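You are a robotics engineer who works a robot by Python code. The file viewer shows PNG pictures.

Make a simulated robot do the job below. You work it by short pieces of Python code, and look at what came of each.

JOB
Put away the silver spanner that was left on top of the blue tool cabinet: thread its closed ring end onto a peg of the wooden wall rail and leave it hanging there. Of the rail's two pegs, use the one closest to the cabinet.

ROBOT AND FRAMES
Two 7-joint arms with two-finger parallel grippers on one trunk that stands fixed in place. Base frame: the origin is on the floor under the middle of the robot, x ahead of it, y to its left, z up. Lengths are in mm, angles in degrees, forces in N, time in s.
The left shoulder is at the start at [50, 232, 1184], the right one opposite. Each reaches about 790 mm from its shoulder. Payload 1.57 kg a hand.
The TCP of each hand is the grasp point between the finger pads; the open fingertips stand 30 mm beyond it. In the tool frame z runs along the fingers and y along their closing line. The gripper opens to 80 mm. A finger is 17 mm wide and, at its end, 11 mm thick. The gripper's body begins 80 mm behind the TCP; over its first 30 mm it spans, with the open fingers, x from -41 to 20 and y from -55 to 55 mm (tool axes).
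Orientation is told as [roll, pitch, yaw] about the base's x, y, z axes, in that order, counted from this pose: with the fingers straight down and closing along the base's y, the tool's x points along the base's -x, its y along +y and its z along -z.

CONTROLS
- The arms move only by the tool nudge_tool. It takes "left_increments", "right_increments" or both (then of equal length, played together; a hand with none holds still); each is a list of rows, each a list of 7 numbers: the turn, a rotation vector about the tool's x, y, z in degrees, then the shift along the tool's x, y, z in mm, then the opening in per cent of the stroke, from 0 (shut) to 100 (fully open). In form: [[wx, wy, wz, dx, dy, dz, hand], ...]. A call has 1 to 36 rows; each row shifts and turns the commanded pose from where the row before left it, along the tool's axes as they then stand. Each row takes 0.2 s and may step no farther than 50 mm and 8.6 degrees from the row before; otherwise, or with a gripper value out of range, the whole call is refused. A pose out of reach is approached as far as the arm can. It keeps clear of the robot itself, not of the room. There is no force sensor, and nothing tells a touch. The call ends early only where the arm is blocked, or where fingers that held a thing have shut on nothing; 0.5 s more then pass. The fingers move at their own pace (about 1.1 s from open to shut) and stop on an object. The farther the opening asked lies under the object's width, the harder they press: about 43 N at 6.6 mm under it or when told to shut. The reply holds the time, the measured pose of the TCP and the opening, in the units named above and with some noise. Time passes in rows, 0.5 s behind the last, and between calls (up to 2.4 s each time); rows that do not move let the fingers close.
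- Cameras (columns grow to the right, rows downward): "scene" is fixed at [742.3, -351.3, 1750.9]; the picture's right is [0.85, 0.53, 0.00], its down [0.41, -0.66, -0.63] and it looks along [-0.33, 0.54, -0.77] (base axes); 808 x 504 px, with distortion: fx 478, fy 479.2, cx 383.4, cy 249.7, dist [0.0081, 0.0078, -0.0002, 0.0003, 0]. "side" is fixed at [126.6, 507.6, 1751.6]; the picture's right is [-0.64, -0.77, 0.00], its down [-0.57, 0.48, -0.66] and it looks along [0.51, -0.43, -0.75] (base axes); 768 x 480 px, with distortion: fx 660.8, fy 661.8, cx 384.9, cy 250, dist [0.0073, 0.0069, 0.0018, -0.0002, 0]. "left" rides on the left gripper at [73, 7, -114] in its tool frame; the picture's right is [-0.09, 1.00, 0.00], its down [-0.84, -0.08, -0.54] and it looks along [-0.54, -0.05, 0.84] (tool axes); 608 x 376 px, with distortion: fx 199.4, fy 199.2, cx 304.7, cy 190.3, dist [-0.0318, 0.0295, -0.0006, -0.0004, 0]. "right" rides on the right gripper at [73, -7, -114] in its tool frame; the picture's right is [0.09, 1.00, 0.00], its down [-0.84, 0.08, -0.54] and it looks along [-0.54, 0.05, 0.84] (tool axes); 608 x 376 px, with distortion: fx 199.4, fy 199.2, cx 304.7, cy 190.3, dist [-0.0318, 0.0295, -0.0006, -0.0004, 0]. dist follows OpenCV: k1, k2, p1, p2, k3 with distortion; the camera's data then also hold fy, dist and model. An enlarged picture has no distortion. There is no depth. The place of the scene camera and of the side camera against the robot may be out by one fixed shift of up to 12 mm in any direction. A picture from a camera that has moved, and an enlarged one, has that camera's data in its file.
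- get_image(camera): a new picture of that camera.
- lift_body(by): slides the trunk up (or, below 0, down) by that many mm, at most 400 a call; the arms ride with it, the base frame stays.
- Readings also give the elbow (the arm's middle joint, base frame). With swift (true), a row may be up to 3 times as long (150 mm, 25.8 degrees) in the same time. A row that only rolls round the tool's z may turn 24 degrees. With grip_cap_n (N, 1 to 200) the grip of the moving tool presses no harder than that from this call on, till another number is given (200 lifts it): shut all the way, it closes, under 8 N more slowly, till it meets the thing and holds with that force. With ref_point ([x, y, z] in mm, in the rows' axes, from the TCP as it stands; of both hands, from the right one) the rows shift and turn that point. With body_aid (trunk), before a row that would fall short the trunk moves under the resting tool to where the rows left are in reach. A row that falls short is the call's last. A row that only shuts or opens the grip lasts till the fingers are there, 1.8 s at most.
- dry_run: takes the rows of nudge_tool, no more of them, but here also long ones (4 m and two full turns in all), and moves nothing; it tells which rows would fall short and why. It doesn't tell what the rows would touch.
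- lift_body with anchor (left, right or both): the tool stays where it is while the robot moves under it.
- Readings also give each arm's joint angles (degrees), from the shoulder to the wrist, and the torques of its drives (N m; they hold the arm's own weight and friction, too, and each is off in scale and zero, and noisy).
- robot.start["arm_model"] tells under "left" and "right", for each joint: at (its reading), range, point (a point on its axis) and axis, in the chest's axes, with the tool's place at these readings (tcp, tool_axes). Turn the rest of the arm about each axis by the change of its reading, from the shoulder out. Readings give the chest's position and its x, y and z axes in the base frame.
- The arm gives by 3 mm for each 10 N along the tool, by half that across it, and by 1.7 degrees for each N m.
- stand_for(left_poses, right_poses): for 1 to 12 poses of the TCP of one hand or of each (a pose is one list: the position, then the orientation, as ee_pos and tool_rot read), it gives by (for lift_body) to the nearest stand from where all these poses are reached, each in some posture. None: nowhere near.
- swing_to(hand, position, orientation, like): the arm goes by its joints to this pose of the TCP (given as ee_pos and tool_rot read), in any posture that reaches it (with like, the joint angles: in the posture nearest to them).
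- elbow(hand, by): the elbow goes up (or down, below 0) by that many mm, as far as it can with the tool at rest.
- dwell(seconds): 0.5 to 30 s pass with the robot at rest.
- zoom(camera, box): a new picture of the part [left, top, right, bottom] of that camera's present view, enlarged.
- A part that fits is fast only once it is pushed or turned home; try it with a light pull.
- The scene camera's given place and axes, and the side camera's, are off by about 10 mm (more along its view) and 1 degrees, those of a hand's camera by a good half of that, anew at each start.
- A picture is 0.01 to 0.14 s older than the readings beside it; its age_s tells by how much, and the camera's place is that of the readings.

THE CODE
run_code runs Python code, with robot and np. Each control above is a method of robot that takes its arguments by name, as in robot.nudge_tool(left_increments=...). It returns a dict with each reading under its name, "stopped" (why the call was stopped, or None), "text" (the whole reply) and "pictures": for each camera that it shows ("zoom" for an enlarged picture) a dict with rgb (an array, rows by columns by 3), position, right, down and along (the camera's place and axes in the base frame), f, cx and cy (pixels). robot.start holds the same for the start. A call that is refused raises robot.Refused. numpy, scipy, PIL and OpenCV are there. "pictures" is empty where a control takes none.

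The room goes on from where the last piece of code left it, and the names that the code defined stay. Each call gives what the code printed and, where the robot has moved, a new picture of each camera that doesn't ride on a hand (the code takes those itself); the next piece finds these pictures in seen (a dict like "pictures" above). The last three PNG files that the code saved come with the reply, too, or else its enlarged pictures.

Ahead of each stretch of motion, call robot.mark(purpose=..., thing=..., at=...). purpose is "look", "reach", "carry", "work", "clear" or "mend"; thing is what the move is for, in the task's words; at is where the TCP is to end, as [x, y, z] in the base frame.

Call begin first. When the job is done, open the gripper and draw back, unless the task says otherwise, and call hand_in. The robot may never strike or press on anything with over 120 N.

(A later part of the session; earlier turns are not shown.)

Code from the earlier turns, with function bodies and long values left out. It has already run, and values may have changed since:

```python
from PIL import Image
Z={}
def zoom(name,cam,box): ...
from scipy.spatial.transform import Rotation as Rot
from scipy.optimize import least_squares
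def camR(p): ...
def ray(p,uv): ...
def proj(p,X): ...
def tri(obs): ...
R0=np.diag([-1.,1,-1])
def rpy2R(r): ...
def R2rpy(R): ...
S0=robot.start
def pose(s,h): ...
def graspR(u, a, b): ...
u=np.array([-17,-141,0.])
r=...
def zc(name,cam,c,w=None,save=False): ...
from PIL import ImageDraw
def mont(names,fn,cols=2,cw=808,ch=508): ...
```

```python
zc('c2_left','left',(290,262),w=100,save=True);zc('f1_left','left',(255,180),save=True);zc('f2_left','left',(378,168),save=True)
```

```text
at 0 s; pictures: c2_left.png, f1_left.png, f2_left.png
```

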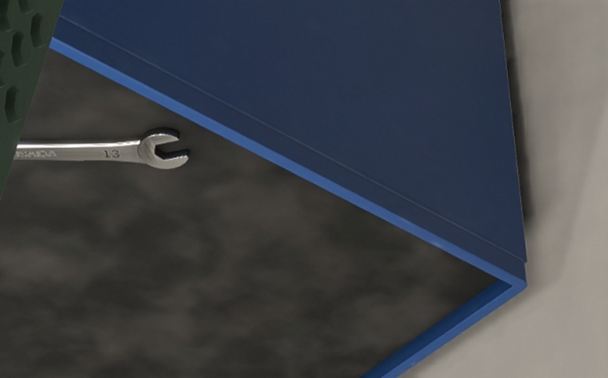

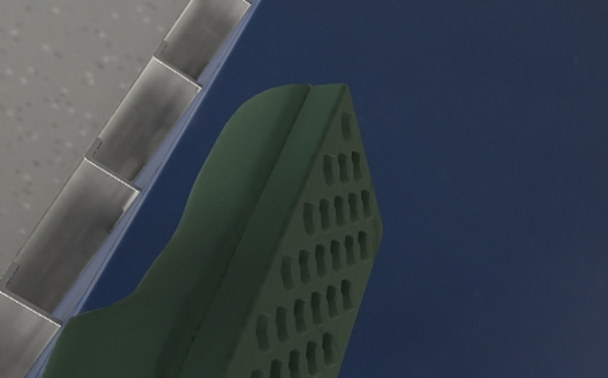

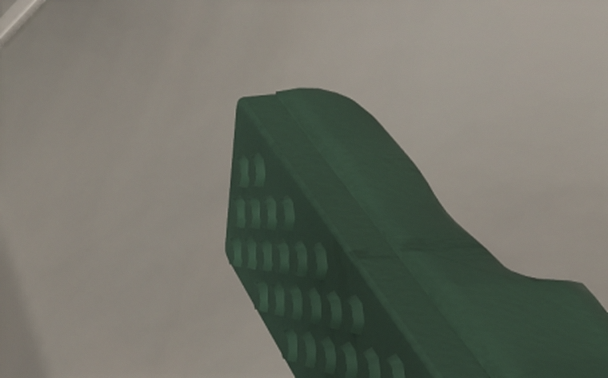

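```python
for n in Z:
    if 'cam' not in Z[n]: Z[n]['cam']=n.split('_')[-1]
    Z[n].setdefault('st',0)
ST={0:S0}
P,R=pose(S0,'left')
for n in('f1_left','f2_left'):print(n,[(x,y,proj(Z[n],P+R@[x,y,30])) for x in(-8.5,8.5) for y in(-40,40)])
# world points: name-> list of (pic,uv,sigma px)
W={
'ring':[('sp_scene',(266,423),1.5),('sp_side',(608,111),1.5),('sp_right',(116,168),1.5)],
'throat':[('sp_scene',(515,97),2),('sp_side',(192,325),3),('sp_right',(440,207),1.5),('c2_left',(154,151),1.5)],
'n13':[('sp_scene',(476,150),2),('sp_side',(265,290),2),('sp_right',(386.5,201),1.5),('c2_left',(112,154),1.5)],
'tip':[('pg_scene',(209.5,233.5),1),('pg_side',(607.5,224),1),('pg_right',(296,133.5),1),('pg_left',(310,114),1)],
'screw':[('pg_scene',(741,490),2),('rail_side',(383,129),1),('pg_left',(214,303),1)],
'c1':[('c1_scene',(430,274),2),('c1_side',(358,225),2),('c1_right',(306,213),1.5)],
'c2':[('c2_scene',(388,271),2),('c2_side',(409,225),2),('c2_right',(299,194),1.5),('c2_left',(513,285),1.5)],
'bend':[('pg_scene',(254,265),4),('pg_side',(541,254),4)],
'root':[('pg_scene',(570,221),3),('pg_side',(92,220),3)],
}
# finger corners: (pic,hand,sx,sy,uv,sigma)
F=[('f1_right','right',1,-1,(321,61),3),('f1_right','right',-1,-1,(329,189),4),('f2_right','right',1,1,(185,57),3),('f2_right','right',-1,1,(155,177),3),
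('f1_left','left',1,-1,(347,84),3),('f1_left','left',-1,-1,(383,234),4),('f2_left','left',1,1,(238,98),3),('f2_left','left',-1,1,(225,252),4),
('fr_scene','right',-1,1,(543,260),2),('fr_scene','right',1,1,(497,237),2),('fr_scene','right',-1,-1,(329,441),2.5),
('f_scene','left',-1,1,(522,116),1.5),('f_scene','left',1,1,(501,108),1.5),('f_scene','left',-1,-1,(437,179),2)]
CAMS=['scene','side','left','right']
EXTRA=[]
def corr(p,c):
    R=camR(p);q=dict(p);q['position']=np.array(p['position'])+R@c[:3]
    R2=R@Rot.from_rotvec(np.radians(c[3:6])).as_matrix()
    q['right'],q['down'],q['along']=R2[:,0],R2[:,1],R2[:,2];return q
def bundle(verbose=True,Lsig=1.0):
    global CAL,WP,FG,COV,DS
    names=list(W)
    keys=sorted({(Z[f[0]]['st'],f[1]) for f in F}|{(Z[o[0]]['st'],Z[o[0]]['cam']) for n in W for o in W[n] if Z[o[0]]['cam'] in('left','right')})
    x0=np.concatenate([np.zeros(24),[8.5,0,30]]+[tri([(Z[a],b) for a,b,s in W[n]])[0] for n in names]+[np.zeros(6*len(keys))])
    def unpack(x):
        C={c:x[6*i:6*i+6] for i,c in enumerate(CAMS)};X={n:x[27+3*i:30+3*i] for i,n in enumerate(names)}
        o=27+3*len(names);D={k:x[o+6*i:o+6*i+6] for i,k in enumerate(keys)}
        return C,x[24:27],X,D
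    def res(x,lab=False):
        C,fg,X,D=unpack(x);r=[];L=[];cache={}
        def cp(a):
            if a not in cache:
                p=Z[a];q=corr(p,C[p['cam']]);k=(p['st'],p['cam'])
                if k in D:
                    P,_=pose(ST[k[0]],k[1]);dR=Rot.from_rotvec(np.radians(D[k][3:])).as_matrix()
                    q['position']=P+D[k][:3]+dR@(q['position']-P)
                    for kk in('right','down','along'):q[kk]=dR@q[kk]
                cache[a]=q
            return cache[a]
        for n in names:
            for a,uv,s in W[n]:
                e=proj(cp(a),X[n])-uv;r+=list(e/s);L.append((n,a,e))
        for a,h,sx,sy,uv,s in F:
            st=Z[a]['st'];P,R=pose(ST[st],h);d=D[(st,h)]
            R=Rot.from_rotvec(np.radians(d[3:])).as_matrix()@R
            e=proj(cp(a),P+d[:3]+R@[sx*fg[0],sy*(ST[st][h+'_finger_gap']/2+fg[1]),fg[2]])-uv;r+=list(e/s);L.append((h,a,e))
        for c in CAMS:
            sg=np.array([8,8,12,.7,.7,.7]) if c in('scene','side') else np.array([4,4,6,.45,.45,.45])
            r+=list(C[c]/sg)
        for k in D:r+=list(D[k]/[.4,.4,.4,.1,.1,.1])
        r+=[(fg[0]-8.5)/.7,fg[1]/1.5,(fg[2]-30)/Lsig,(X['c1'][2]-X['c2'][2])/.4]
        for f in EXTRA:r+=list(f(X))
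        return L if lab else np.array(r)
    s=least_squares(res,x0);CAL,FG,WP,DS=unpack(s.x);COV=np.linalg.inv(s.jac.T@s.jac);sd=np.sqrt(np.diag(COV))
    print('cost',s.cost,'n',len(s.fun)-len(x0),'finger',FG,sd[24:27])
    for c in CAMS:print(c,CAL[c])
    for i,n in enumerate(names):print(n,WP[n],sd[27+3*i:30+3*i])
    if verbose:
        for l in res(s.x,True):print(l)
bundle()
```

```text
f1_left [(-8.5, -40, array([349.86, 205.81])), (-8.5, 40, array([1113.68,  143.21])), (8.5, -40, array([313.68,  59.33])), (8.5, 40, array([1121.87,  -10.81]))]
f2_left [(-8.5, -40, array([-627.92,  301.86])), (-8.5, 40, array([130.85, 239.68])), (8.5, -40, array([-663.86,  156.35])), (8.5, 40, array([138.98,  86.68]))]
cost 13.851391210177468 n 60 finger [ 8.3   1.14 29.85] [0.14 0.28 0.96]
scene [  8.42  -1.96 -20.62   0.08  -0.09  -0.49]
side [-6.19  0.53 -7.19  0.34 -0.21  0.15]
left [-5.44 -2.92  7.29 -0.1  -0.29  0.47]
right [ 0.12  6.53 11.55  0.07  0.07  0.33]
ring [ 650.92 -125.13  969.84] [2.49 1.88 2.81]
throat [667.13  17.73 965.58] [2.54 1.59 2.66]
n13 [664.81  -6.48 965.99] [2.52 1.61 2.67]
tip [ 501.55  403.73 1161.79] [1.57 1.66 1.57]
screw [ 638.82  398.87 1150.38] [2.2  1.87 1.76]
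c1 [492.98 -98.98 969.4 ] [1.69 1.6  2.54]
c2 [808.13 215.73 969.41] [3.23 1.91 2.57]
bend [ 511.03  413.48 1150.12] [1.77 1.84 1.89]
root [ 568.36  470.42 1149.72] [2.01 2.13 1.87]
('ring', 'sp_scene', array([0.58, 0.06]))
('ring', 'sp_side', array([0.72, 0.44]))
('ring', 'sp_right', array([0.1 , 0.57]))
('throat', 'sp_scene', array([0.05, 0.45]))
('throat', 'sp_side', array([1.33, 2.26]))
('throat', 'sp_right', array([ 0.02, -0.07]))
('throat', 'c2_left', array([0.34, 1.32]))
('n13', 'sp_scene', array([ 1.06, -0.47]))
('n13', 'sp_side', array([ 0.31, -0.75]))
('n13', 'sp_right', array([ 0.16, -0.23]))
('n13', 'c2_left', array([-0.38, -0.92]))
('tip', 'pg_scene', array([-0.09,  0.09]))
('tip', 'pg_side', array([-0.14,  0.04]))
('tip', 'pg_right', array([ 0.15, -0.1 ]))
('tip', 'pg_left', array([-0.34,  0.25]))
('screw', 'pg_scene', array([ 0.76, -0.28]))
('screw', 'rail_side', array([0.53, 0.04]))
('screw', 'pg_left', array([ 0.11, -0.12]))
('c1', 'c1_scene', array([-1.19,  0.18]))
('c1', 'c1_side', array([-0.87, -0.84]))
('c1', 'c1_right', array([ 0.56, -0.42]))
('c2', 'c2_scene', array([-0.73, -0.34]))
('c2', 'c2_side', array([-0.84, -0.15]))
('c2', 'c2_right', array([-1.26,  0.17]))
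('c2', 'c2_left', array([ 0.59, -0.34]))
('bend', 'pg_scene', array([ 1.21, -0.38]))
('bend', 'pg_side', array([0.85, 0.4 ]))
('root', 'pg_scene', array([-0.6 ,  0.24]))
('root', 'pg_side', array([-0.42, -0.23]))
('right', 'f1_right', array([-0.15,  0.59]))
('right', 'f1_right', array([ 0.8 , -0.29]))
('right', 'f2_right', array([-0.09,  0.25]))
('right', 'f2_right', array([-0.7,  0.4]))
('left', 'f1_left', array([-0.29, -0.35]))
('left', 'f1_left', array([ 0.41, -2.45]))
('left', 'f2_left', array([-0.14, -0.02]))
('left', 'f2_left', array([0.41, 1.98]))
('right', 'fr_scene', array([ 0.39, -0.69]))
('right', 'fr_scene', array([-0.98,  0.56]))
('right', 'fr_scene', array([0.52, 0.11]))
('left', 'f_scene', array([ 0.52, -0.31]))
('left', 'f_scene', array([ 0.57, -0.04]))
('left', 'f_scene', array([-0.96,  0.7 ]))
at 0 s; pictures: none, as the robot has not moved
```

```python
def C(n): return corr(Z[n],CAL[Z[n]['cam']])
def onvert(n,uv,X):
    o,d=ray(C(n),uv);t=np.dot(X[:2]-o[:2],d[:2])/np.dot(d[:2],d[:2]);return o+t*d
def onz(n,uv,z):
    o,d=ray(C(n),uv);return o+d*(z-o[2])/d[2]
print(onvert('c1_scene',(435,297),WP['c1']),onvert('c2_scene',(372,298),WP['c2']))
def crop(n,box,k,fn,gamma=1.):
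    a=Z[n]['rgb'][box[1]:box[3],box[0]:box[2]].astype(float)/255
    a=(a**gamma*255).astype(np.uint8)
    Image.fromarray(a).resize((a.shape[1]*k,a.shape[0]*k),Image.BICUBIC).save(fn)
crop('sp_side',(500,70,670,200),6,'a.png',.6)
crop('sp_scene',(210,340,350,480),6,'b.png',.7)
crop('sp_right',(80,120,300,220),5,'c.png',.6)
```

```text
[493.3  -98.66 957.18] [808.32 215.71 956.62]
at 0 s; pictures: a.png, b.png, c.png
```

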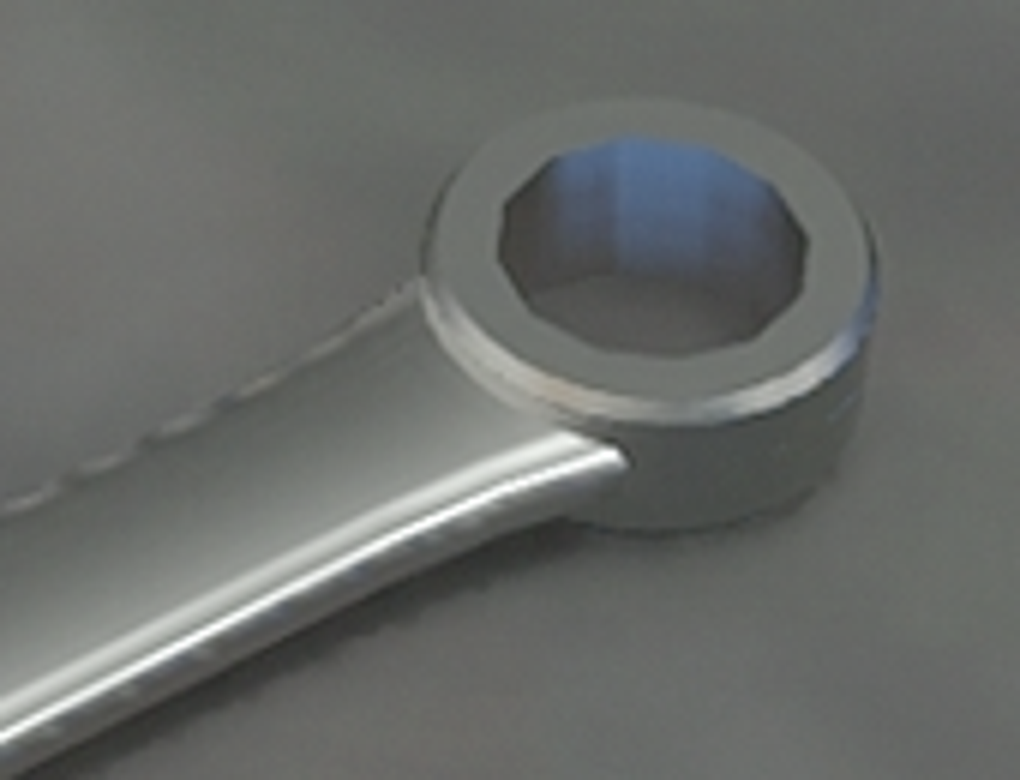

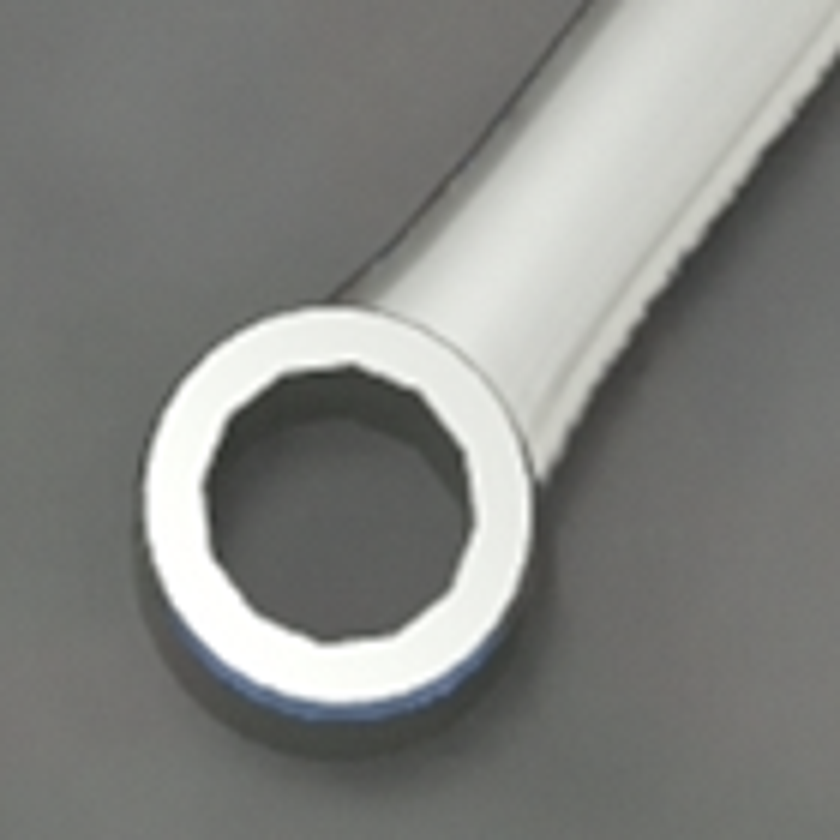

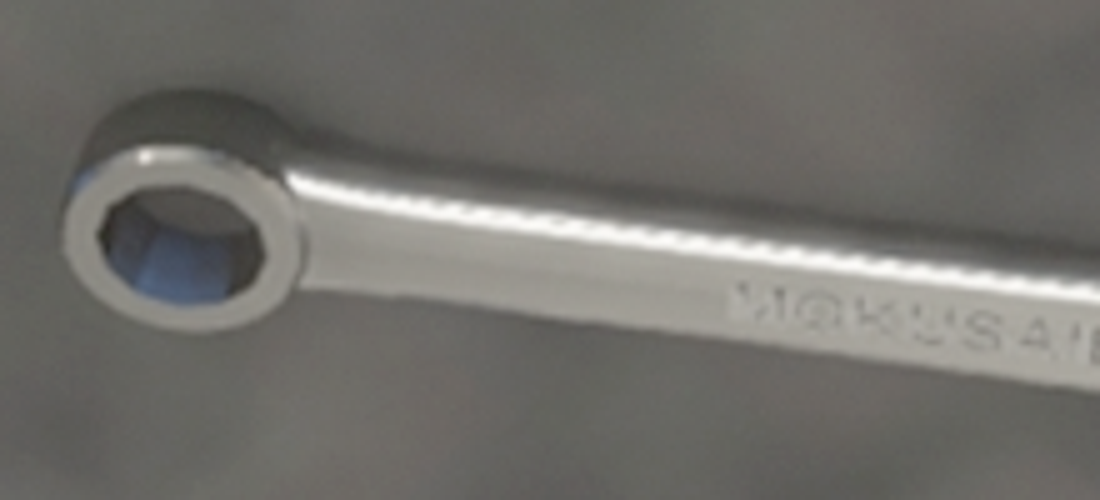

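```python
AM=S0['arm_model']
def fk(h,q,chest=(0,0,1183.3),full=False):
    m=AM[h];R=np.eye(3);t=np.zeros(3);pts=[]
    for i in range(7):
        a=np.array(m['axis'][i]);a=a/np.linalg.norm(a);p=np.array(m['point'][i])
        pts.append(R@p+t+chest)
        th=np.radians(q[i]-m['at'][i]);K=np.array([[0,-a[2],a[1]],[a[2],0,-a[0]],[-a[1],a[0],0]])
        Ri=np.eye(3)+np.sin(th)*K+(1-np.cos(th))*K@K
        t=R@(p-Ri@p)+t;R=R@Ri
    P=R@np.array(m['tcp'])+t+chest;Rt=R@np.array(m['tool_axes']).T
    return (P,Rt,pts) if full else (P,Rt)
for e in(2,5,10,15,20,25,30,35,40):
    q=list(AM['right']['at']);q[3]=e;P,R,pts=fk('right',q,full=True);print(e,np.linalg.norm(pts[5]-pts[1]))
print(fk('right',[0]*7,full=True));print(fk('left',[0]*7,full=True))
# shank edges from scene
for uv in[(300,345),(333,372),(372,258),(405,285),(430,182),(463,209)]:print(uv,onz('sp_scene',uv,964.5))
crop('sp_scene',(280,170,480,380),5,'a.png',.7)
crop('sp_side',(110,220,400,400),4,'b.png',.6)
def row(P0,R0_,P1,R1,g):
    return list(np.degrees(Rot.from_matrix(R0_.T@R1).as_rotvec()))+list(R0_.T@(P1-P0))+[g]
U=WP['ring']-WP['n13'];U[2]=0;U/=np.linalg.norm(U);print(U)
FL=np.diag([-1.,-1,1])
Pr,Rr=pose(S0,'right')
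for a,b in((30,4),(30,6),(30,8),(35,5),(35,6),(40,5)):
    R=graspR(U,a,b)@FL;G=WP['ring']-U*55;G[2]=961.5
    P=G-R@[-8.5,0,30]
    r=robot.dry_run(right_increments=[row(Pr,Rr,P,R,30)])
    print(a,b,np.linalg.norm(P-R[:,2]*210-[50,-232,1183]),r['text'])
print(r.keys())
```

```text
2 580.0253791106858
5 580.6099617689489
10 580.7001616177356
15 579.6852643108922
20 577.5672033362558
25 574.3500138621363
30 570.0398251269484
35 564.6448488832731
40 558.1753639232223
(array([  50.  , -232.04,  393.88]), array([[-1.,  0.,  0.],
       [ 0.,  1., -0.],
       [-0., -0., -1.]]), [array([  50. , -167.7, 1183.3]), array([  50. , -232.1, 1183.3]), array([  50.01, -232.12, 1094.95]), array([  70.08, -232.09,  888.81]), array([  50.1 , -232.05,  797.64]), array([  50.06, -232.07,  603.89]), array([  50.02, -232.02,  548.88])])
(array([ 50.15, 232.14, 393.77]), array([[-1.,  0.,  0.],
       [ 0.,  1., -0.],
       [-0., -0., -1.]]), [array([  50. ,  167.7, 1183.3]), array([  50. ,  232.1, 1183.3]), array([  49.98,  232.12, 1094.97]), array([ 70.  , 232.05, 888.82]), array([ 49.99, 232.04, 797.61]), array([ 50.07, 232.05, 603.77]), array([ 50.14, 232.1 , 548.77])])
(300, 345) [646.75 -96.36 964.5 ]
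(333, 372) [660.21 -98.14 964.5 ]
(372, 258) [652.55 -58.45 964.5 ]
(405, 285) [666.29 -60.54 964.5 ]
(430, 182) [656.43 -24.77 964.5 ]
(463, 209) [670.42 -27.14 964.5 ]
[-0.12 -0.99  0.  ]
30 4 581.88029062812 every row is in reach
30 6 574.6740360455228 every row is in reach
30 8 567.5043976010478 every row is in reach
35 5 576.0457329132681 every row is in reach
35 6 572.614079041858 every row is in reach
40 5 574.9346685701545 every row is in reach
dict_keys(['stopped', 'text', 'every row is in reach', 'pictures'])
at 0 s; pictures: scene, side, a.png, b.png
```

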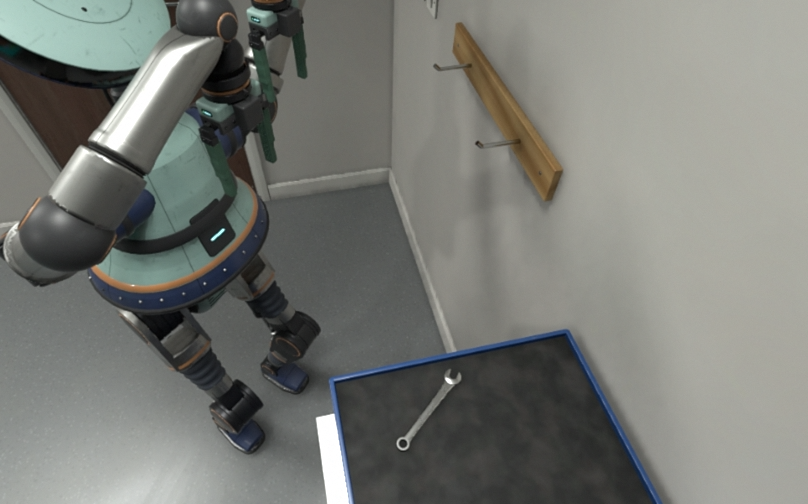

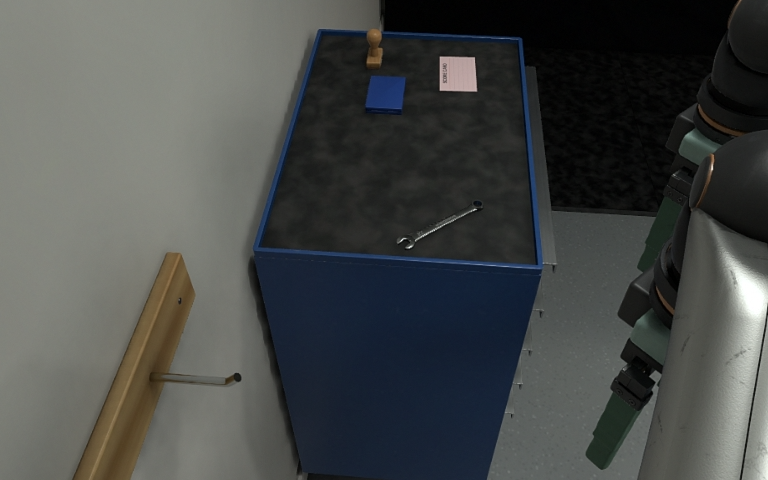

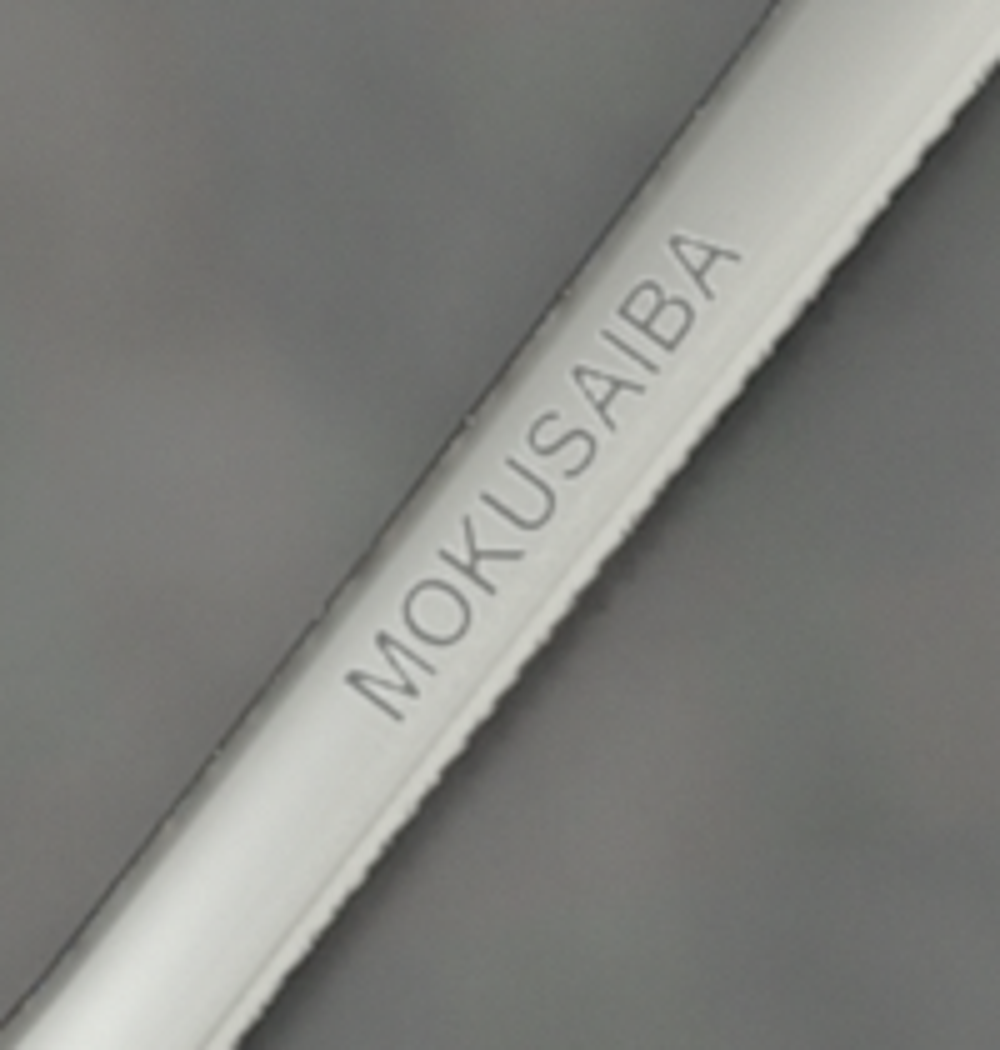

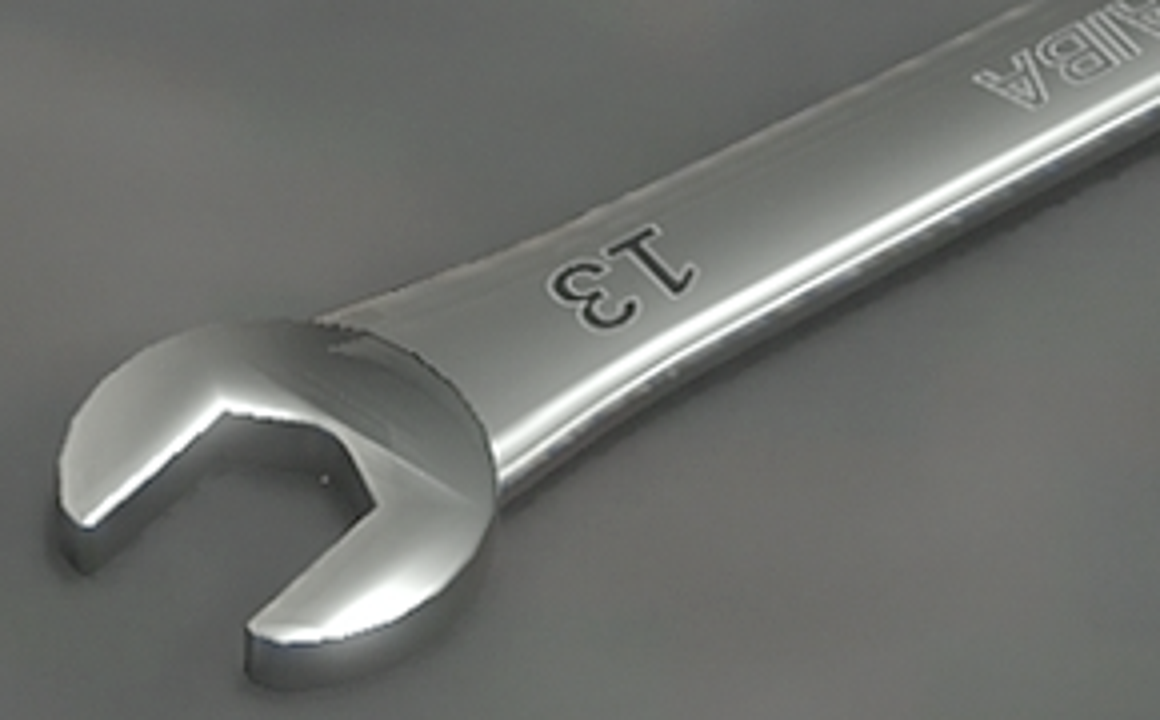

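```python
for a,b in((0,0),(0,10),(0,14),(15,5),(15,8),(20,6),(30,0),(30,2),(30,3),(45,0),(45,2)):
    R=graspR(U,a,b)@FL;G=WP['ring']-U*55;G[2]=961.5
    P=G-R@[-8.5,0,30]
    r=robot.dry_run(right_increments=[row(Pr,Rr,P,R,30)])
    print(a,b,round(np.linalg.norm(P-R[:,2]*210-[50,-232,1183]),1),r['text'])
# spanner frame: columns (u toward ring, v, n face normal), origin ring centre
AX=WP['root']-WP['bend'];AX[2]=0;AX/=np.linalg.norm(AX);print(AX)
d=WP['bend']-WP['tip'];print(np.linalg.norm(d),np.degrees(np.arcsin(d[2]/np.linalg.norm(d))))
UP=np.array([0,0,1.])
def frame(u,n): return np.stack([u,np.cross(n,u),n],1)
S_R=frame(U,UP);S_P=WP['ring']-[0,0,4.5]
for a,b in((0,14),(15,9),(30,5)):
  for dd in(55,80,110):
    R=graspR(U,a,0)@FL;G=WP['ring']-U*dd;G[2]=961.5;P=G-R@[-8.5*(a>0),0,30]
    w=S_R.T@(P-R[:,2]*210-S_P)
    out=[]
    for roll in(0,30,60,90):
        Rs=Rot.from_rotvec(-AX*np.radians(roll)).as_matrix()@frame(UP,-AX)
        ww=WP['bend']+AX*20+Rs@w;out.append(round(np.linalg.norm((ww-[50,-232,0])[:2])))
    print(a,b,dd,out)
```

```text
0 0 631.9 right hand would fall short: row 1 (row 1: joint 4 at its end (1 is at the shoulder); short by 77.0 mm and 15.0 degrees; no clear posture reaches the last pose from here; it does with the tool turned by [19.0, -24.0, 0.0] degrees about the base axes; with body_aid the robot looks for a place from which the rows are in reach)
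0 10 593.4 right hand would fall short: row 1 (row 1: the arm is stretched; short by 19.0 mm and 4.0 degrees; no clear posture reaches the last pose from here; it does with the tool turned by [18.0, -24.0, 4.0] degrees about the base axes; with body_aid the robot looks for a place from which the rows are in reach)
0 14 578.4 every row is in reach
15 5 591.3 right hand would fall short: row 1 (row 1: the arm is stretched; short by 17.0 mm and 3.0 degrees; no clear posture reaches the last pose from here; it does with the tool turned by [-1.0, -14.0, -4.0] degrees about the base axes; with body_aid the robot looks for a place from which the rows are in reach)
15 8 579.7 every row is in reach
20 6 582.1 every row is in reach
30 0 596.4 right hand would fall short: row 1 (row 1: joint 4 at its end (1 is at the shoulder); short by 27.0 mm and 5.0 degrees; no clear posture reaches the last pose from here; it does with the tool turned by [19.0, -21.0, -11.0] degrees about the base axes; with body_aid the robot looks for a place from which the rows are in reach)
30 2 589.1 right hand would fall short: row 1 (row 1: the arm is stretched; short by 13.0 mm and 3.0 degrees; no clear posture reaches the last pose from here; it does with the tool turned by [-1.0, -13.0, -7.0] degrees about the base axes; with body_aid the robot looks for a place from which the rows are in reach)
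30 3 585.5 right hand would fall short: row 1 (row 1: the arm is stretched; short by 7.0 mm and 1.0 degrees; no clear posture reaches the last pose from here; it does with the tool turned by [-1.0, -13.0, -7.0] degrees about the base axes; with body_aid the robot looks for a place from which the rows are in reach)
45 0 590.1 right hand would fall short: row 1 (row 1: joint 4 at its end (1 is at the shoulder); short by 16.0 mm and 3.0 degrees; no clear posture reaches the last pose from here; it does with the tool turned by [-1.0, -11.0, -11.0] degrees about the base axes; with body_aid the robot looks for a place from which the rows are in reach)
45 2 584.0 right hand would fall short: row 1 (row 1: the arm is stretched; short by 4.0 mm and 1.0 degrees; the last pose is in reach with the trunk moved by -50.0 mm; with body_aid the robot looks for a place from which the rows are in reach)
[0.71 0.7  0.  ]
17.922138150779702 -40.61068729524891
0 14 55 [581, 576, 572, 571]
0 14 80 [581, 573, 569, 568]
0 14 110 [581, 571, 567, 566]
15 9 55 [587, 587, 587, 587]
15 9 80 [587, 584, 582, 582]
15 9 110 [587, 581, 578, 577]
30 5 55 [608, 615, 621, 624]
30 5 80 [608, 612, 615, 616]
30 5 110 [608, 609, 609, 609]
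at 0 s; pictures: scene, side
```

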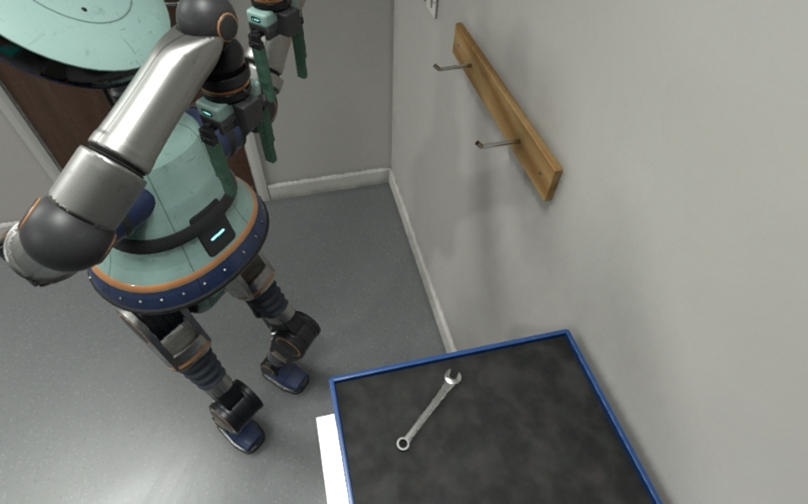

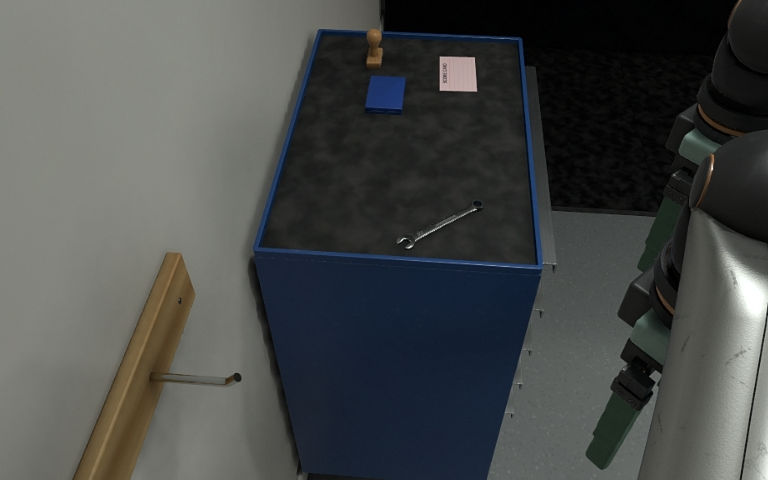

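```python
def T(P,R):
    M=np.eye(4);M[:3,:3]=R;M[:3,3]=P;return M
inv=np.linalg.inv
def rv(ax,deg): return Rot.from_rotvec(np.array(ax,float)/np.linalg.norm(ax)*np.radians(deg)).as_matrix()
def gripS(d,a,flip,pt,side=1,h=0):
    # tool pose in spanner frame: tool point pt lies at (-d,0,h)
    R=graspR(np.array([1.,0,0]),a,0)
    if flip:R=R@FL
    if side<0:R=rv([1,0,0],180)@R
    return T(np.array([-d,0,h])-R@np.array(pt,float),R)
def rowT(A,B,g): return row(A[:3,3],A[:3,:3],B[:3,3],B[:3,:3],g)
def interp(A,B,s):
    w=Rot.from_matrix(A[:3,:3].T@B[:3,:3]).as_rotvec()
    return T(A[:3,3]*(1-s)+B[:3,3]*s,A[:3,:3]@Rot.from_rotvec(w*s).as_matrix())
def ik(h,M,q0,chest=(0,0,1183.3)):
    rg=np.array(AM[h]['range']);q0=np.clip(q0,rg[:,0]+.5,rg[:,1]-.5)
    def f(q):
        P,R=fk(h,q,chest);return np.r_[P-M[:3,3],200*Rot.from_matrix(R.T@M[:3,:3]).as_rotvec(),.02*(q-q0)]
    s=least_squares(f,q0,bounds=(rg[:,0],rg[:,1]),max_nfev=30);return s.x,np.linalg.norm(s.fun[:6])
def follow(h,Ms,q,n=6):
    out=[]
    for A,B in zip(Ms[:-1],Ms[1:]):
        e=0
        for s in np.linspace(0,1,n+1)[1:]:
            q,ee=ik(h,interp(A,B,s),np.array(q));e=max(e,ee)
        out.append((q.round(0),round(e,1)))
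    return out
LAT=np.cross(UP,AX)
def Speg(P,tilt): return T(P,rv(LAT,tilt)@frame(UP,-AX))
DT=(WP['bend']-WP['tip']);DT/=np.linalg.norm(DT)
TL0=T(*pose(S0,'left'));TR0=T(*pose(S0,'right'))
GR=gripS(50,30,True,[-8.5,0,30],h=-3)
Spick=T(S_P,rv(U,-6)@S_R)
print((Spick@GR).round(2))
for aL,flip in((-30,True),(-45,False)):
  for yaw,b in((0,40),(20,45)):
    Rs=rv(UP,yaw)@rv(U,-b)@S_R
    Sh=T(np.array([600,-60,1050])+Rs[:,0]*75,Rs)
    GL=gripS(95,aL,flip,[0,0,15])
    L=[TL0,TL0,Sh@GL@T([0,0,-70],np.eye(3)),Sh@GL,Sh@GL,Speg(WP['tip']-DT*25,40)@GL,Speg(WP['bend']+AX*30,0)@GL,Speg(WP['bend']+AX*30,0)@GL@T([0,0,-80],np.eye(3))]
    Rb=Sh@GR@T([0,0,-90],np.eye(3))
    Rr_=[TR0,Spick@GR,Sh@GR,Sh@GR,Rb,Rb,Rb,Rb]
    r=robot.dry_run(left_increments=[rowT(A,B,35) for A,B in zip(L[:-1],L[1:])],right_increments=[rowT(A,B,17) for A,B in zip(Rr_[:-1],Rr_[1:])])
    print(aL,flip,yaw,b,r['text'])
    for o in follow('left',L[1:],S0['left_joint angles']):print('  L',o)
    for o in follow('right',Rr_[:5],S0['right_joint angles']):print('  R',o)
```

```text
[[  0.15   0.99  -0.03 658.67]
 [  0.85  -0.12   0.51 -83.39]
 [  0.5   -0.1   -0.86 992.42]
 [  0.     0.     0.     1.  ]]
-30 True 0 40 left hand would fall short: row 2, 3, 4, 5, 6, 7 (row 2: joint 2 at its end (1 is at the shoulder); short by 287.0 mm and 50.0 degrees; another posture of the arm reaches the last pose; with body_aid the robot looks for a place from which the rows are in reach)
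right hand would fall short: row 1, 2, 3, 4, 5, 6, 7 (row 1: joint 4 at its end (1 is at the shoulder); short by 63.0 mm and 12.0 degrees; no clear posture reaches the last pose from here; with body_aid the robot looks for a place from which the rows are in reach)
  L (array([ -66.,  147.,   74.,   90.,  -59.,   48., -172.]), np.float64(244.8))
  L (array([ -66.,  147.,   70.,   98.,  -61.,   42., -172.]), np.float64(242.2))
  L (array([ -66.,  147.,   70.,   98.,  -61.,   42., -172.]), np.float64(231.4))
  L (array([ -52.,  139.,   38.,  138., -145.,  112.,  -43.]), np.float64(126.1))
  L (array([ -66.,  147.,   17.,  108., -164.,  112.,  -28.]), np.float64(64.4))
  L (array([ -66.,  147.,   18.,  120., -164.,  115.,  -26.]), np.float64(89.7))
  R (array([ 89.,  -0., -88.,   8., -62.,  82., -75.]), np.float64(24.9))
  R (array([ 93.,   3., -87.,   8., -50., 107., -55.]), np.float64(63.4))
  R (array([ 93.,   3., -87.,   8., -50., 107., -55.]), np.float64(63.4))
  R (array([ 98.,   8., -75.,   8., -62., 107., -54.]), np.float64(100.7))
-30 True 20 45 left hand would fall short: row 2, 3, 4, 5, 6, 7 (row 2: joint 1, 2 at its end (1 is at the shoulder); short by 228.0 mm and 34.0 degrees; another posture of the arm reaches the last pose; with body_aid the robot looks for a place from which the rows are in reach)
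right hand would fall short: row 1, 2, 3, 4, 5, 6, 7 (row 1: joint 4 at its end (1 is at the shoulder); short by 63.0 mm and 12.0 degrees; no clear posture reaches the last pose from here; with body_aid the robot looks for a place from which the rows are in reach)
  L (array([ -66.,  147.,   72.,   84.,  -45.,   50., -172.]), np.float64(186.3))
  L (array([ -66.,  147.,   68.,   93.,  -47.,   41., -172.]), np.float64(185.3))
  L (array([ -66.,  147.,   68.,   93.,  -47.,   41., -172.]), np.float64(183.1))
  L (array([ -50.,  141.,   36.,  138., -143.,  111.,  -41.]), np.float64(85.0))
  L (array([ -66.,  147.,   17.,  108., -164.,  112.,  -28.]), np.float64(64.4))
  L (array([ -66.,  147.,   18.,  120., -164.,  115.,  -26.]), np.float64(89.7))
  R (array([ 89.,  -0., -88.,   8., -62.,  82., -75.]), np.float64(24.9))
  R (array([  95.,    0., -108.,    8.,  -36.,  112.,  -68.]), np.float64(112.4))
  R (array([  95.,    0., -108.,    8.,  -36.,  112.,  -68.]), np.float64(112.4))
  R (array([100.,   4., -95.,   8., -49., 108., -67.]), np.float64(162.0))
-45 False 0 40 left hand would fall short: row 2, 3, 4, 5, 6, 7 (row 2: joint 2, 6 at its end (1 is at the shoulder); short by 361.0 mm and 75.0 degrees; another posture of the arm reaches the last pose; with body_aid the robot looks for a place from which the rows are in reach)
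right hand would fall short: row 1, 2, 3, 4, 5, 6, 7 (row 1: joint 4 at its end (1 is at the shoulder); short by 63.0 mm and 12.0 degrees; no clear posture reaches the last pose from here; with body_aid the robot looks for a place from which the rows are in reach)
  L (array([-66., 147.,  58.,  73.,  -9.,  58., -53.]), np.float64(169.6))
  L (array([-66., 147.,  56.,  82.,  -9.,  50., -53.]), np.float64(169.6))
  L (array([-66., 147.,  56.,  82.,  -9.,  50., -53.]), np.float64(169.6))
  L (array([ -52.,  147.,   25.,  137.,   27., -115.,  -33.]), np.float64(66.3))
  L (array([ -66.,  147.,    6.,  107.,   -3., -115.,  -26.]), np.float64(84.2))
  L (array([ -66.,  147.,    5.,  116.,   -3., -115.,  -26.]), np.float64(126.1))
  R (array([ 89.,  -0., -88.,   8., -62.,  82., -75.]), np.float64(24.9))
  R (array([ 93.,   3., -87.,   8., -50., 107., -55.]), np.float64(63.4))
  R (array([ 93.,   3., -87.,   8., -50., 107., -55.]), np.float64(63.4))
  R (array([ 98.,   8., -75.,   8., -62., 107., -54.]), np.float64(100.7))
-45 False 20 45 left hand would fall short: row 2, 3, 4, 5, 6, 7 (row 2: joint 2 at its end (1 is at the shoulder); short by 300.0 mm and 76.0 degrees; another posture of the arm reaches the last pose; with body_aid the robot looks for a place from which the rows are in reach)
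right hand would fall short: row 1, 2, 3, 4, 5, 6, 7 (row 1: joint 4 at its end (1 is at the shoulder); short by 63.0 mm and 12.0 degrees; no clear posture reaches the last pose from here; with body_aid the robot looks for a place from which the rows are in reach)
  L (array([-66., 147.,  55.,  74.,  -2.,  53., -43.]), np.float64(116.7))
  L (array([-66., 147.,  54.,  84.,  -2.,  42., -43.]), np.float64(131.9))
  L (array([-66., 147.,  54.,  84.,  -2.,  42., -43.]), np.float64(131.9))
  L (array([ -52.,  147.,   25.,  137.,   27., -115.,  -33.]), np.float64(37.1))
  L (array([ -66.,  147.,    6.,  107.,   -3., -115.,  -26.]), np.float64(84.2))
  L (array([ -66.,  147.,    5.,  116.,   -3., -115.,  -26.]), np.float64(126.1))
  R (array([ 89.,  -0., -88.,   8., -62.,  82., -75.]), np.float64(24.9))
  R (array([  95.,    0., -108.,    8.,  -36.,  112.,  -68.]), np.float64(112.4))
  R (array([  95.,    0., -108.,    8.,  -36.,  112.,  -68.]), np.float64(112.4))
  R (array([100.,   4., -95.,   8., -49., 108., -67.]), np.float64(162.0))
at 0 s; pictures: scene, side
```

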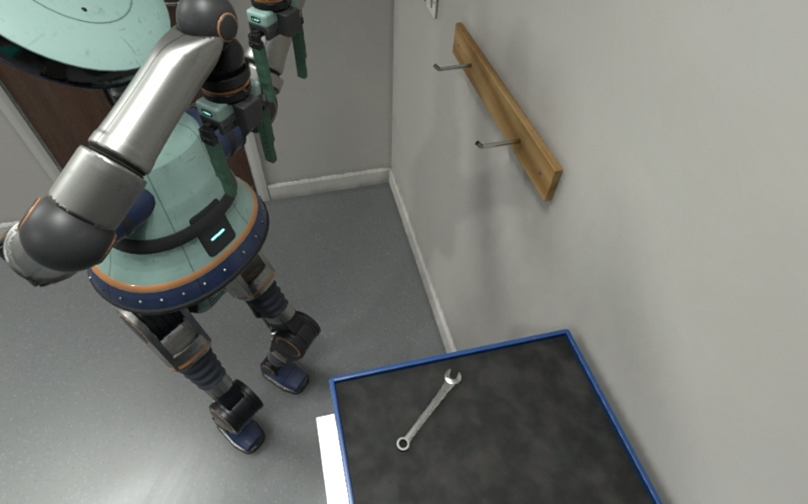

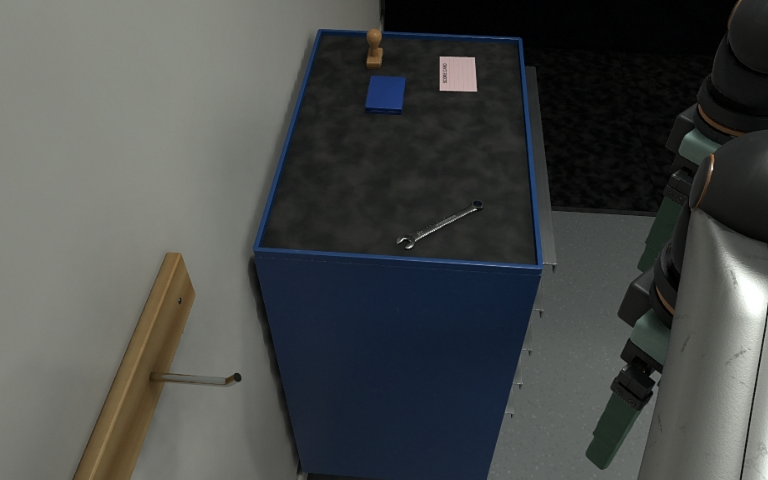

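```python
def ikm(h,M,q0,chest=(0,0,1183.3),w=.02):
    rg=np.array(AM[h]['range']);q0=np.clip(q0,rg[:,0]+.5,rg[:,1]-.5)
    def f(q):
        P,R=fk(h,q,chest);m=np.minimum(q-rg[:,0],rg[:,1]-q);m[3]=99
        return np.r_[P-M[:3,3],200*Rot.from_matrix(R.T@M[:3,:3]).as_rotvec(),w*(q-q0),.1*np.maximum(0,25-m)]
    s=least_squares(f,q0,bounds=(rg[:,0],rg[:,1]),max_nfev=60);return s.x,np.linalg.norm(s.fun[:6])
ik=ikm
Spick=T(S_P,rv(U,6)@S_R)
print((Spick@GR).round(2))
qL0=np.array(S0['left_joint angles'])
for yaw,b in((0,40),(20,45)):
  Rs=rv(UP,yaw)@rv(U,b)@S_R
  Sh=T(np.array([600,-60,1050])+Rs[:,0]*75,Rs)
  for o in follow('right',[TR0,Spick@GR,Sh@GR,Sh@GR@T([0,0,-90],np.eye(3))],S0['right_joint angles']):print('  R',o)
  for aL,flip in((-30,True),(-45,False)):
    GL=gripS(95,aL,flip,[0,0,15])
    L=[Sh@GL@T([0,0,-70],np.eye(3)),Sh@GL,Speg(WP['tip']-DT*25,40)@GL,Speg(WP['bend']+AX*30,0)@GL,Speg(WP['bend']+AX*30,0)@GL@T([0,0,-80],np.eye(3))]
    print(aL,flip,yaw,b)
    for seed in([50,30,-30,70,0,40,-100],[50,30,-30,70,0,40,100],[50,30,30,70,-90,-40,0],[50,30,30,70,90,-40,0],qL0):
        q,e=ik('left',L[0],np.array(seed,float))
        if e<1:
            print(' q',q.round(0))
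            for o in follow('left',L,q):print('     L',o)
```

```text
[[  0.05   0.99   0.15 653.02]
 [  0.87  -0.12   0.49 -82.72]
 [  0.5    0.1   -0.86 992.42]
 [  0.     0.     0.     1.  ]]
  R (array([  94.,    7., -113.,   26.,  -41.,   68.,  -75.]), np.float64(0.0))
  R (array([ 118.,   36., -122.,  100., -100.,   29.,  -20.]), np.float64(0.0))
  R (array([ 129.,   49., -121.,  112.,  -92.,   37.,  -26.]), np.float64(0.0))
-30 True 0 40
 q [ 68.  21. -47.  94.  60. -76. -50.]
     L (array([ 67.,  13., -51.,  82.,  56., -68., -55.]), np.float64(0.0))
     L (array([ 15.,   6., -13., 138., -51., -91.,  28.]), np.float64(0.0))
     L (array([ 10.,  28., -16.,  94., -91., -61., 100.]), np.float64(0.0))
     L (array([  2.,  24., -20.,  99., -98., -69., 101.]), np.float64(0.0))
 q [  83.   29.  -68.   94. -108.   62.  136.]
     L (array([  80.,   20.,  -71.,   82., -111.,   56.,  133.]), np.float64(0.0))
     L (array([   3.,  -23.,   32.,  144., -164.,   47.,  150.]), np.float64(103.0))
     L (array([   8.,   14.,   -1.,   94., -106.,  -47.,  102.]), np.float64(87.9))
     L (array([  -2.,   11.,   -7.,   99., -112.,  -55.,  105.]), np.float64(0.0))
 q [ 55.   2. -22.  94.  40. -94. -65.]
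     L (array([ 57.,   2., -32.,  82.,  41., -80., -65.]), np.float64(0.0))
     L (array([ 14.,   2., -11., 138., -53., -87.,  25.]), np.float64(0.0))
     L (array([ 10.,  25., -12.,  94., -94., -58., 100.]), np.float64(0.0))
     L (array([   1.,   22.,  -17.,   99., -101.,  -66.,  101.]), np.float64(0.0))
 q [ 66.  18. -43.  94.  58. -79. -52.]
     L (array([ 65.,  11., -47.,  82.,  53., -71., -56.]), np.float64(0.0))
     L (array([ 15.,   5., -13., 138., -52., -89.,  27.]), np.float64(0.0))
     L (array([ 10.,  27., -14.,  94., -92., -60., 100.]), np.float64(0.0))
     L (array([  1.,  23., -19.,  99., -99., -68., 101.]), np.float64(0.0))
-45 False 0 40
 q [ 81.  35. -72.  87. -83.  47. -68.]
     L (array([ 79.,  24., -74.,  76., -85.,  43., -70.]), np.float64(0.0))
     L (array([  -6.,  -23.,   22.,  135., -164.,   15.,  -37.]), np.float64(79.1))
     L (array([  14.,   22.,  -10.,   78., -120.,  -64.,  -58.]), np.float64(58.9))
     L (array([   7.,   18.,  -14.,   77., -124.,  -73.,  -56.]), np.float64(0.0))
 q [ 64.  26. -44.  87.  79. -65. 111.]
     L (array([ 64.,  16., -48.,  76.,  75., -59., 108.]), np.float64(0.0))
     L (array([  3., -23.,  11., 142., -31., -42., 172.]), np.float64(46.6))
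     L (array([ 13.,  16.,  -3.,  78.,  51.,  59., 126.]), np.float64(43.6))
     L (array([  6.,  12.,  -6.,  77.,  47.,  68., 128.]), np.float64(0.0))
 q [ 51.  -2.  -7.  87.  48. -94.  97.]
     L (array([ 54.,   2., -23.,  76.,  55., -76., 100.]), np.float64(0.0))
     L (array([  3., -23.,  11., 142., -31., -42., 172.]), np.float64(46.6))
     L (array([ 13.,  16.,  -3.,  78.,  51.,  59., 126.]), np.float64(43.6))
     L (array([  6.,  12.,  -6.,  77.,  47.,  68., 128.]), np.float64(0.0))
 q [ 51.   2. -12.  87.  53. -90. 100.]
     L (array([ 54.,   2., -23.,  76.,  55., -76., 100.]), np.float64(0.0))
     L (array([  3., -23.,  11., 142., -31., -42., 172.]), np.float64(46.6))
     L (array([ 13.,  16.,  -3.,  78.,  51.,  59., 126.]), np.float64(43.6))
     L (array([  6.,  12.,  -6.,  77.,  47.,  68., 128.]), np.float64(0.0))
  R (array([  94.,    7., -113.,   26.,  -41.,   68.,  -75.]), np.float64(0.0))
  R (array([ 109.,   41., -114.,   90.,  -62.,   27.,  -81.]), np.float64(0.0))
  R (array([ 118.,   54., -113.,  100.,  -60.,   36.,  -82.]), np.float64(0.0))
-30 True 20 45
 q [ 58.   8. -43. 106.  26. -92. -32.]
     L (array([ 57.,   5., -46.,  92.,  23., -80., -35.]), np.float64(0.0))
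     L (array([ 15.,   6., -13., 138., -51., -91.,  28.]), np.float64(0.0))
     L (array([ 10.,  28., -16.,  94., -91., -61., 100.]), np.float64(0.0))
     L (array([  2.,  24., -20.,  99., -98., -69., 101.]), np.float64(0.0))
 q [  65.   14.  -51.  106. -147.   88.  156.]
     L (array([  65.,   11.,  -57.,   92., -149.,   75.,  155.]), np.float64(0.1))
     L (array([   3.,  -23.,   32.,  144., -164.,   47.,  150.]), np.float64(103.0))
     L (array([   8.,   14.,   -1.,   94., -106.,  -47.,  102.]), np.float64(87.9))
     L (array([  -2.,   11.,   -7.,   99., -112.,  -55.,  105.]), np.float64(0.0))
 q [ 52.   1. -36. 106.  19. -96. -40.]
     L (array([ 55.,   2., -42.,  92.,  20., -81., -38.]), np.float64(0.0))
     L (array([ 15.,   6., -13., 138., -51., -90.,  28.]), np.float64(0.0))
     L (array([ 10.,  28., -15.,  94., -92., -61., 100.]), np.float64(0.0))
     L (array([  2.,  24., -20.,  99., -98., -69., 101.]), np.float64(0.0))
 q [ 66.  15. -53. 106.  34. -87. -23.]
     L (array([ 64.,  10., -56.,  92.,  30., -75., -26.]), np.float64(0.0))
     L (array([ 15.,   6., -13., 138., -51., -91.,  28.]), np.float64(0.0))
     L (array([ 11.,  28., -16.,  94., -91., -61., 100.]), np.float64(0.0))
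     L (array([  2.,  24., -20.,  99., -98., -69., 101.]), np.float64(0.0))
-45 False 20 45
 q [  58.   25.  -47.  109. -136.   67.  -33.]
     L (array([  59.,   17.,  -52.,   94., -139.,   59.,  -36.]), np.float64(0.0))
     L (array([  -6.,  -23.,   22.,  135., -164.,   15.,  -37.]), np.float64(79.1))
     L (array([  14.,   22.,  -10.,   78., -120.,  -64.,  -58.]), np.float64(58.9))
     L (array([   7.,   18.,  -14.,   77., -124.,  -73.,  -56.]), np.float64(0.0))
 q [ 57.  25. -47. 109.  44. -68. 147.]
     L (array([ 58.,  16., -51.,  94.,  40., -59., 143.]), np.float64(0.0))
     L (array([  3., -23.,  11., 142., -31., -42., 172.]), np.float64(46.6))
     L (array([ 13.,  16.,  -3.,  78.,  51.,  59., 126.]), np.float64(43.6))
     L (array([  6.,  12.,  -6.,  77.,  47.,  68., 128.]), np.float64(0.0))
 q [ 39.  -5. -17. 109.  25. -88. 117.]
     L (array([ 46.,   2., -30.,  94.,  30., -71., 125.]), np.float64(0.0))
     L (array([  3., -23.,  11., 142., -31., -42., 172.]), np.float64(46.6))
     L (array([ 13.,  16.,  -3.,  78.,  51.,  59., 126.]), np.float64(43.6))
     L (array([  6.,  12.,  -6.,  77.,  47.,  68., 128.]), np.float64(0.0))
 q [ 41.  -0. -20. 109.  28. -86. 122.]
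     L (array([ 46.,   2., -30.,  94.,  30., -71., 125.]), np.float64(0.0))
     L (array([  3., -23.,  11., 142., -31., -42., 172.]), np.float64(46.6))
     L (array([ 13.,  16.,  -3.,  78.,  51.,  59., 126.]), np.float64(43.6))
     L (array([  6.,  12.,  -6.,  77.,  47.,  68., 128.]), np.float64(0.0))
 q [ -66.  147.   64.  109.   46.  -28. -164.]
     L (array([ -66.,  147.,   58.,  105.,   41.,  -17., -160.]), np.float64(62.4))
     L (array([ -52.,  147.,   25.,  137.,   27., -115.,  -33.]), np.float64(21.2))
     L (array([ -66.,  147.,    6.,  107.,   -3., -115.,  -26.]), np.float64(84.2))
     L (array([ -66.,  147.,    5.,  116.,   -3., -115.,  -26.]), np.float64(126.1))
at 0 s; pictures: none, as the robot has not moved
```

```python
GR=gripS(58,30,True,[-8.5,0,30],h=-2.3)
GL=gripS(97,-30,True,[0,0,15])
def tz(d): return T([0,0,d],np.eye(3))
for yaw,b in((0,40),(10,35),(20,45)):
    Rs=rv(UP,yaw)@rv(U,b)@S_R
    Sh=T(np.array([600,-60,1050])+Rs[:,0]*75,Rs)
    M=Sh@GL@tz(-110)
    for seed in([60,15,-45,100,45,-85,-40],[80,50,-70,100,80,-70,-30]):
        q,e=ik('left',M,np.array(seed,float))
        A=TL0[:3,3];B=M[:3,3];dv=[]
        for s in np.linspace(0,1,11):
            P,R=fk('left',qL0*(1-s)+q*s);t=np.clip(np.dot(P-A,B-A)/np.dot(B-A,B-A),0,1);dv.append(np.linalg.norm(P-A-t*(B-A)))
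        print(yaw,b,B,q.round(0),round(e,1),round(max(dv)),fk('left',(qL0+q)/2)[0])
def ease(n):
    t=np.linspace(0,1,n+1);return t*t*(3-2*t)
def bez(Ps,s):
    Ps=[np.array(p,float) for p in Ps]
    while len(Ps)>1:Ps=[a*(1-s)+b*s for a,b in zip(Ps[:-1],Ps[1:])]
    return Ps[0]
def path(A,B,n,via=(),rotend=1.):
    out=[]
    for t in np.linspace(0,1,n+1):
        s=t*t*(3-2*t);tr=min(1,t/rotend);M=interp(A,B,tr*tr*(3-2*tr));M[:3,3]=bez([A[:3,3],*via,B[:3,3]],s);out.append(M)
    return out
def rows(Ms,g0,g1=None):
    g1=g0 if g1 is None else g1;n=len(Ms)-1
    rr=[[float(v) for v in rowT(A,B,g0+(g1-g0)*(i+1)/n)] for i,(A,B) in enumerate(zip(Ms[:-1],Ms[1:]))]
    a=np.array(rr);print('rows',n,'max deg',np.linalg.norm(a[:,:3],axis=1).max().round(1),'max mm',np.linalg.norm(a[:,3:6],axis=1).max().round(1))
    return rr
Tp=Spick@GR;Th=Tp@tz(-30)
Ms=path(TR0,Th,20,via=[(Tp@tz(-130))[:3,3]+[-40,30,0]],rotend=.95)
rr=rows(Ms,100,36)
for i,r_ in enumerate(rr): r_[6]=max(36,100-8*(i+1))
print(robot.dry_run(right_increments=rr+[rowT(Th,Tp,36)])['text'])
print([round(np.linalg.norm((M@tz(-210))[:3,3]-[50,-232,1183])) for M in Ms+[Tp]])
```

```text
0 40 [ 540.71   32.02 1132.93] [ 65.  19. -36.  99.  59. -87. -52.] 0.0 391 [ 407.04  406.36 1505.98]
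0 40 [ 540.71   32.02 1132.93] [ 86.  34. -68.  99.  77. -63. -42.] 0.0 347 [ 392.93  354.28 1503.71]
10 35 [ 533.11   20.76 1138.68] [ 70.  18. -42. 100.  56. -91. -36.] 0.0 390 [ 415.09  404.5  1502.96]
10 35 [ 533.11   20.76 1138.68] [ 90.  30. -70. 100.  73. -70. -26.] 0.0 351 [ 400.6   357.19 1503.99]
20 45 [ 506.04    4.58 1126.55] [ 69.  18. -53. 114.  39. -92. -18.] 0.0 336 [ 427.76  339.11 1463.65]
20 45 [ 506.04    4.58 1126.55] [ 87.  27. -73. 114.  49. -78.  -4.] 0.0 308 [ 411.43  306.77 1467.27]
rows 20 max deg 7.8 max mm 40.5
every row is in reach
[465, 464, 463, 462, 462, 465, 470, 480, 491, 504, 517, 530, 540, 549, 556, 561, 564, 566, 568, 569, 570, 576]
at 0 s; pictures: scene, side
```

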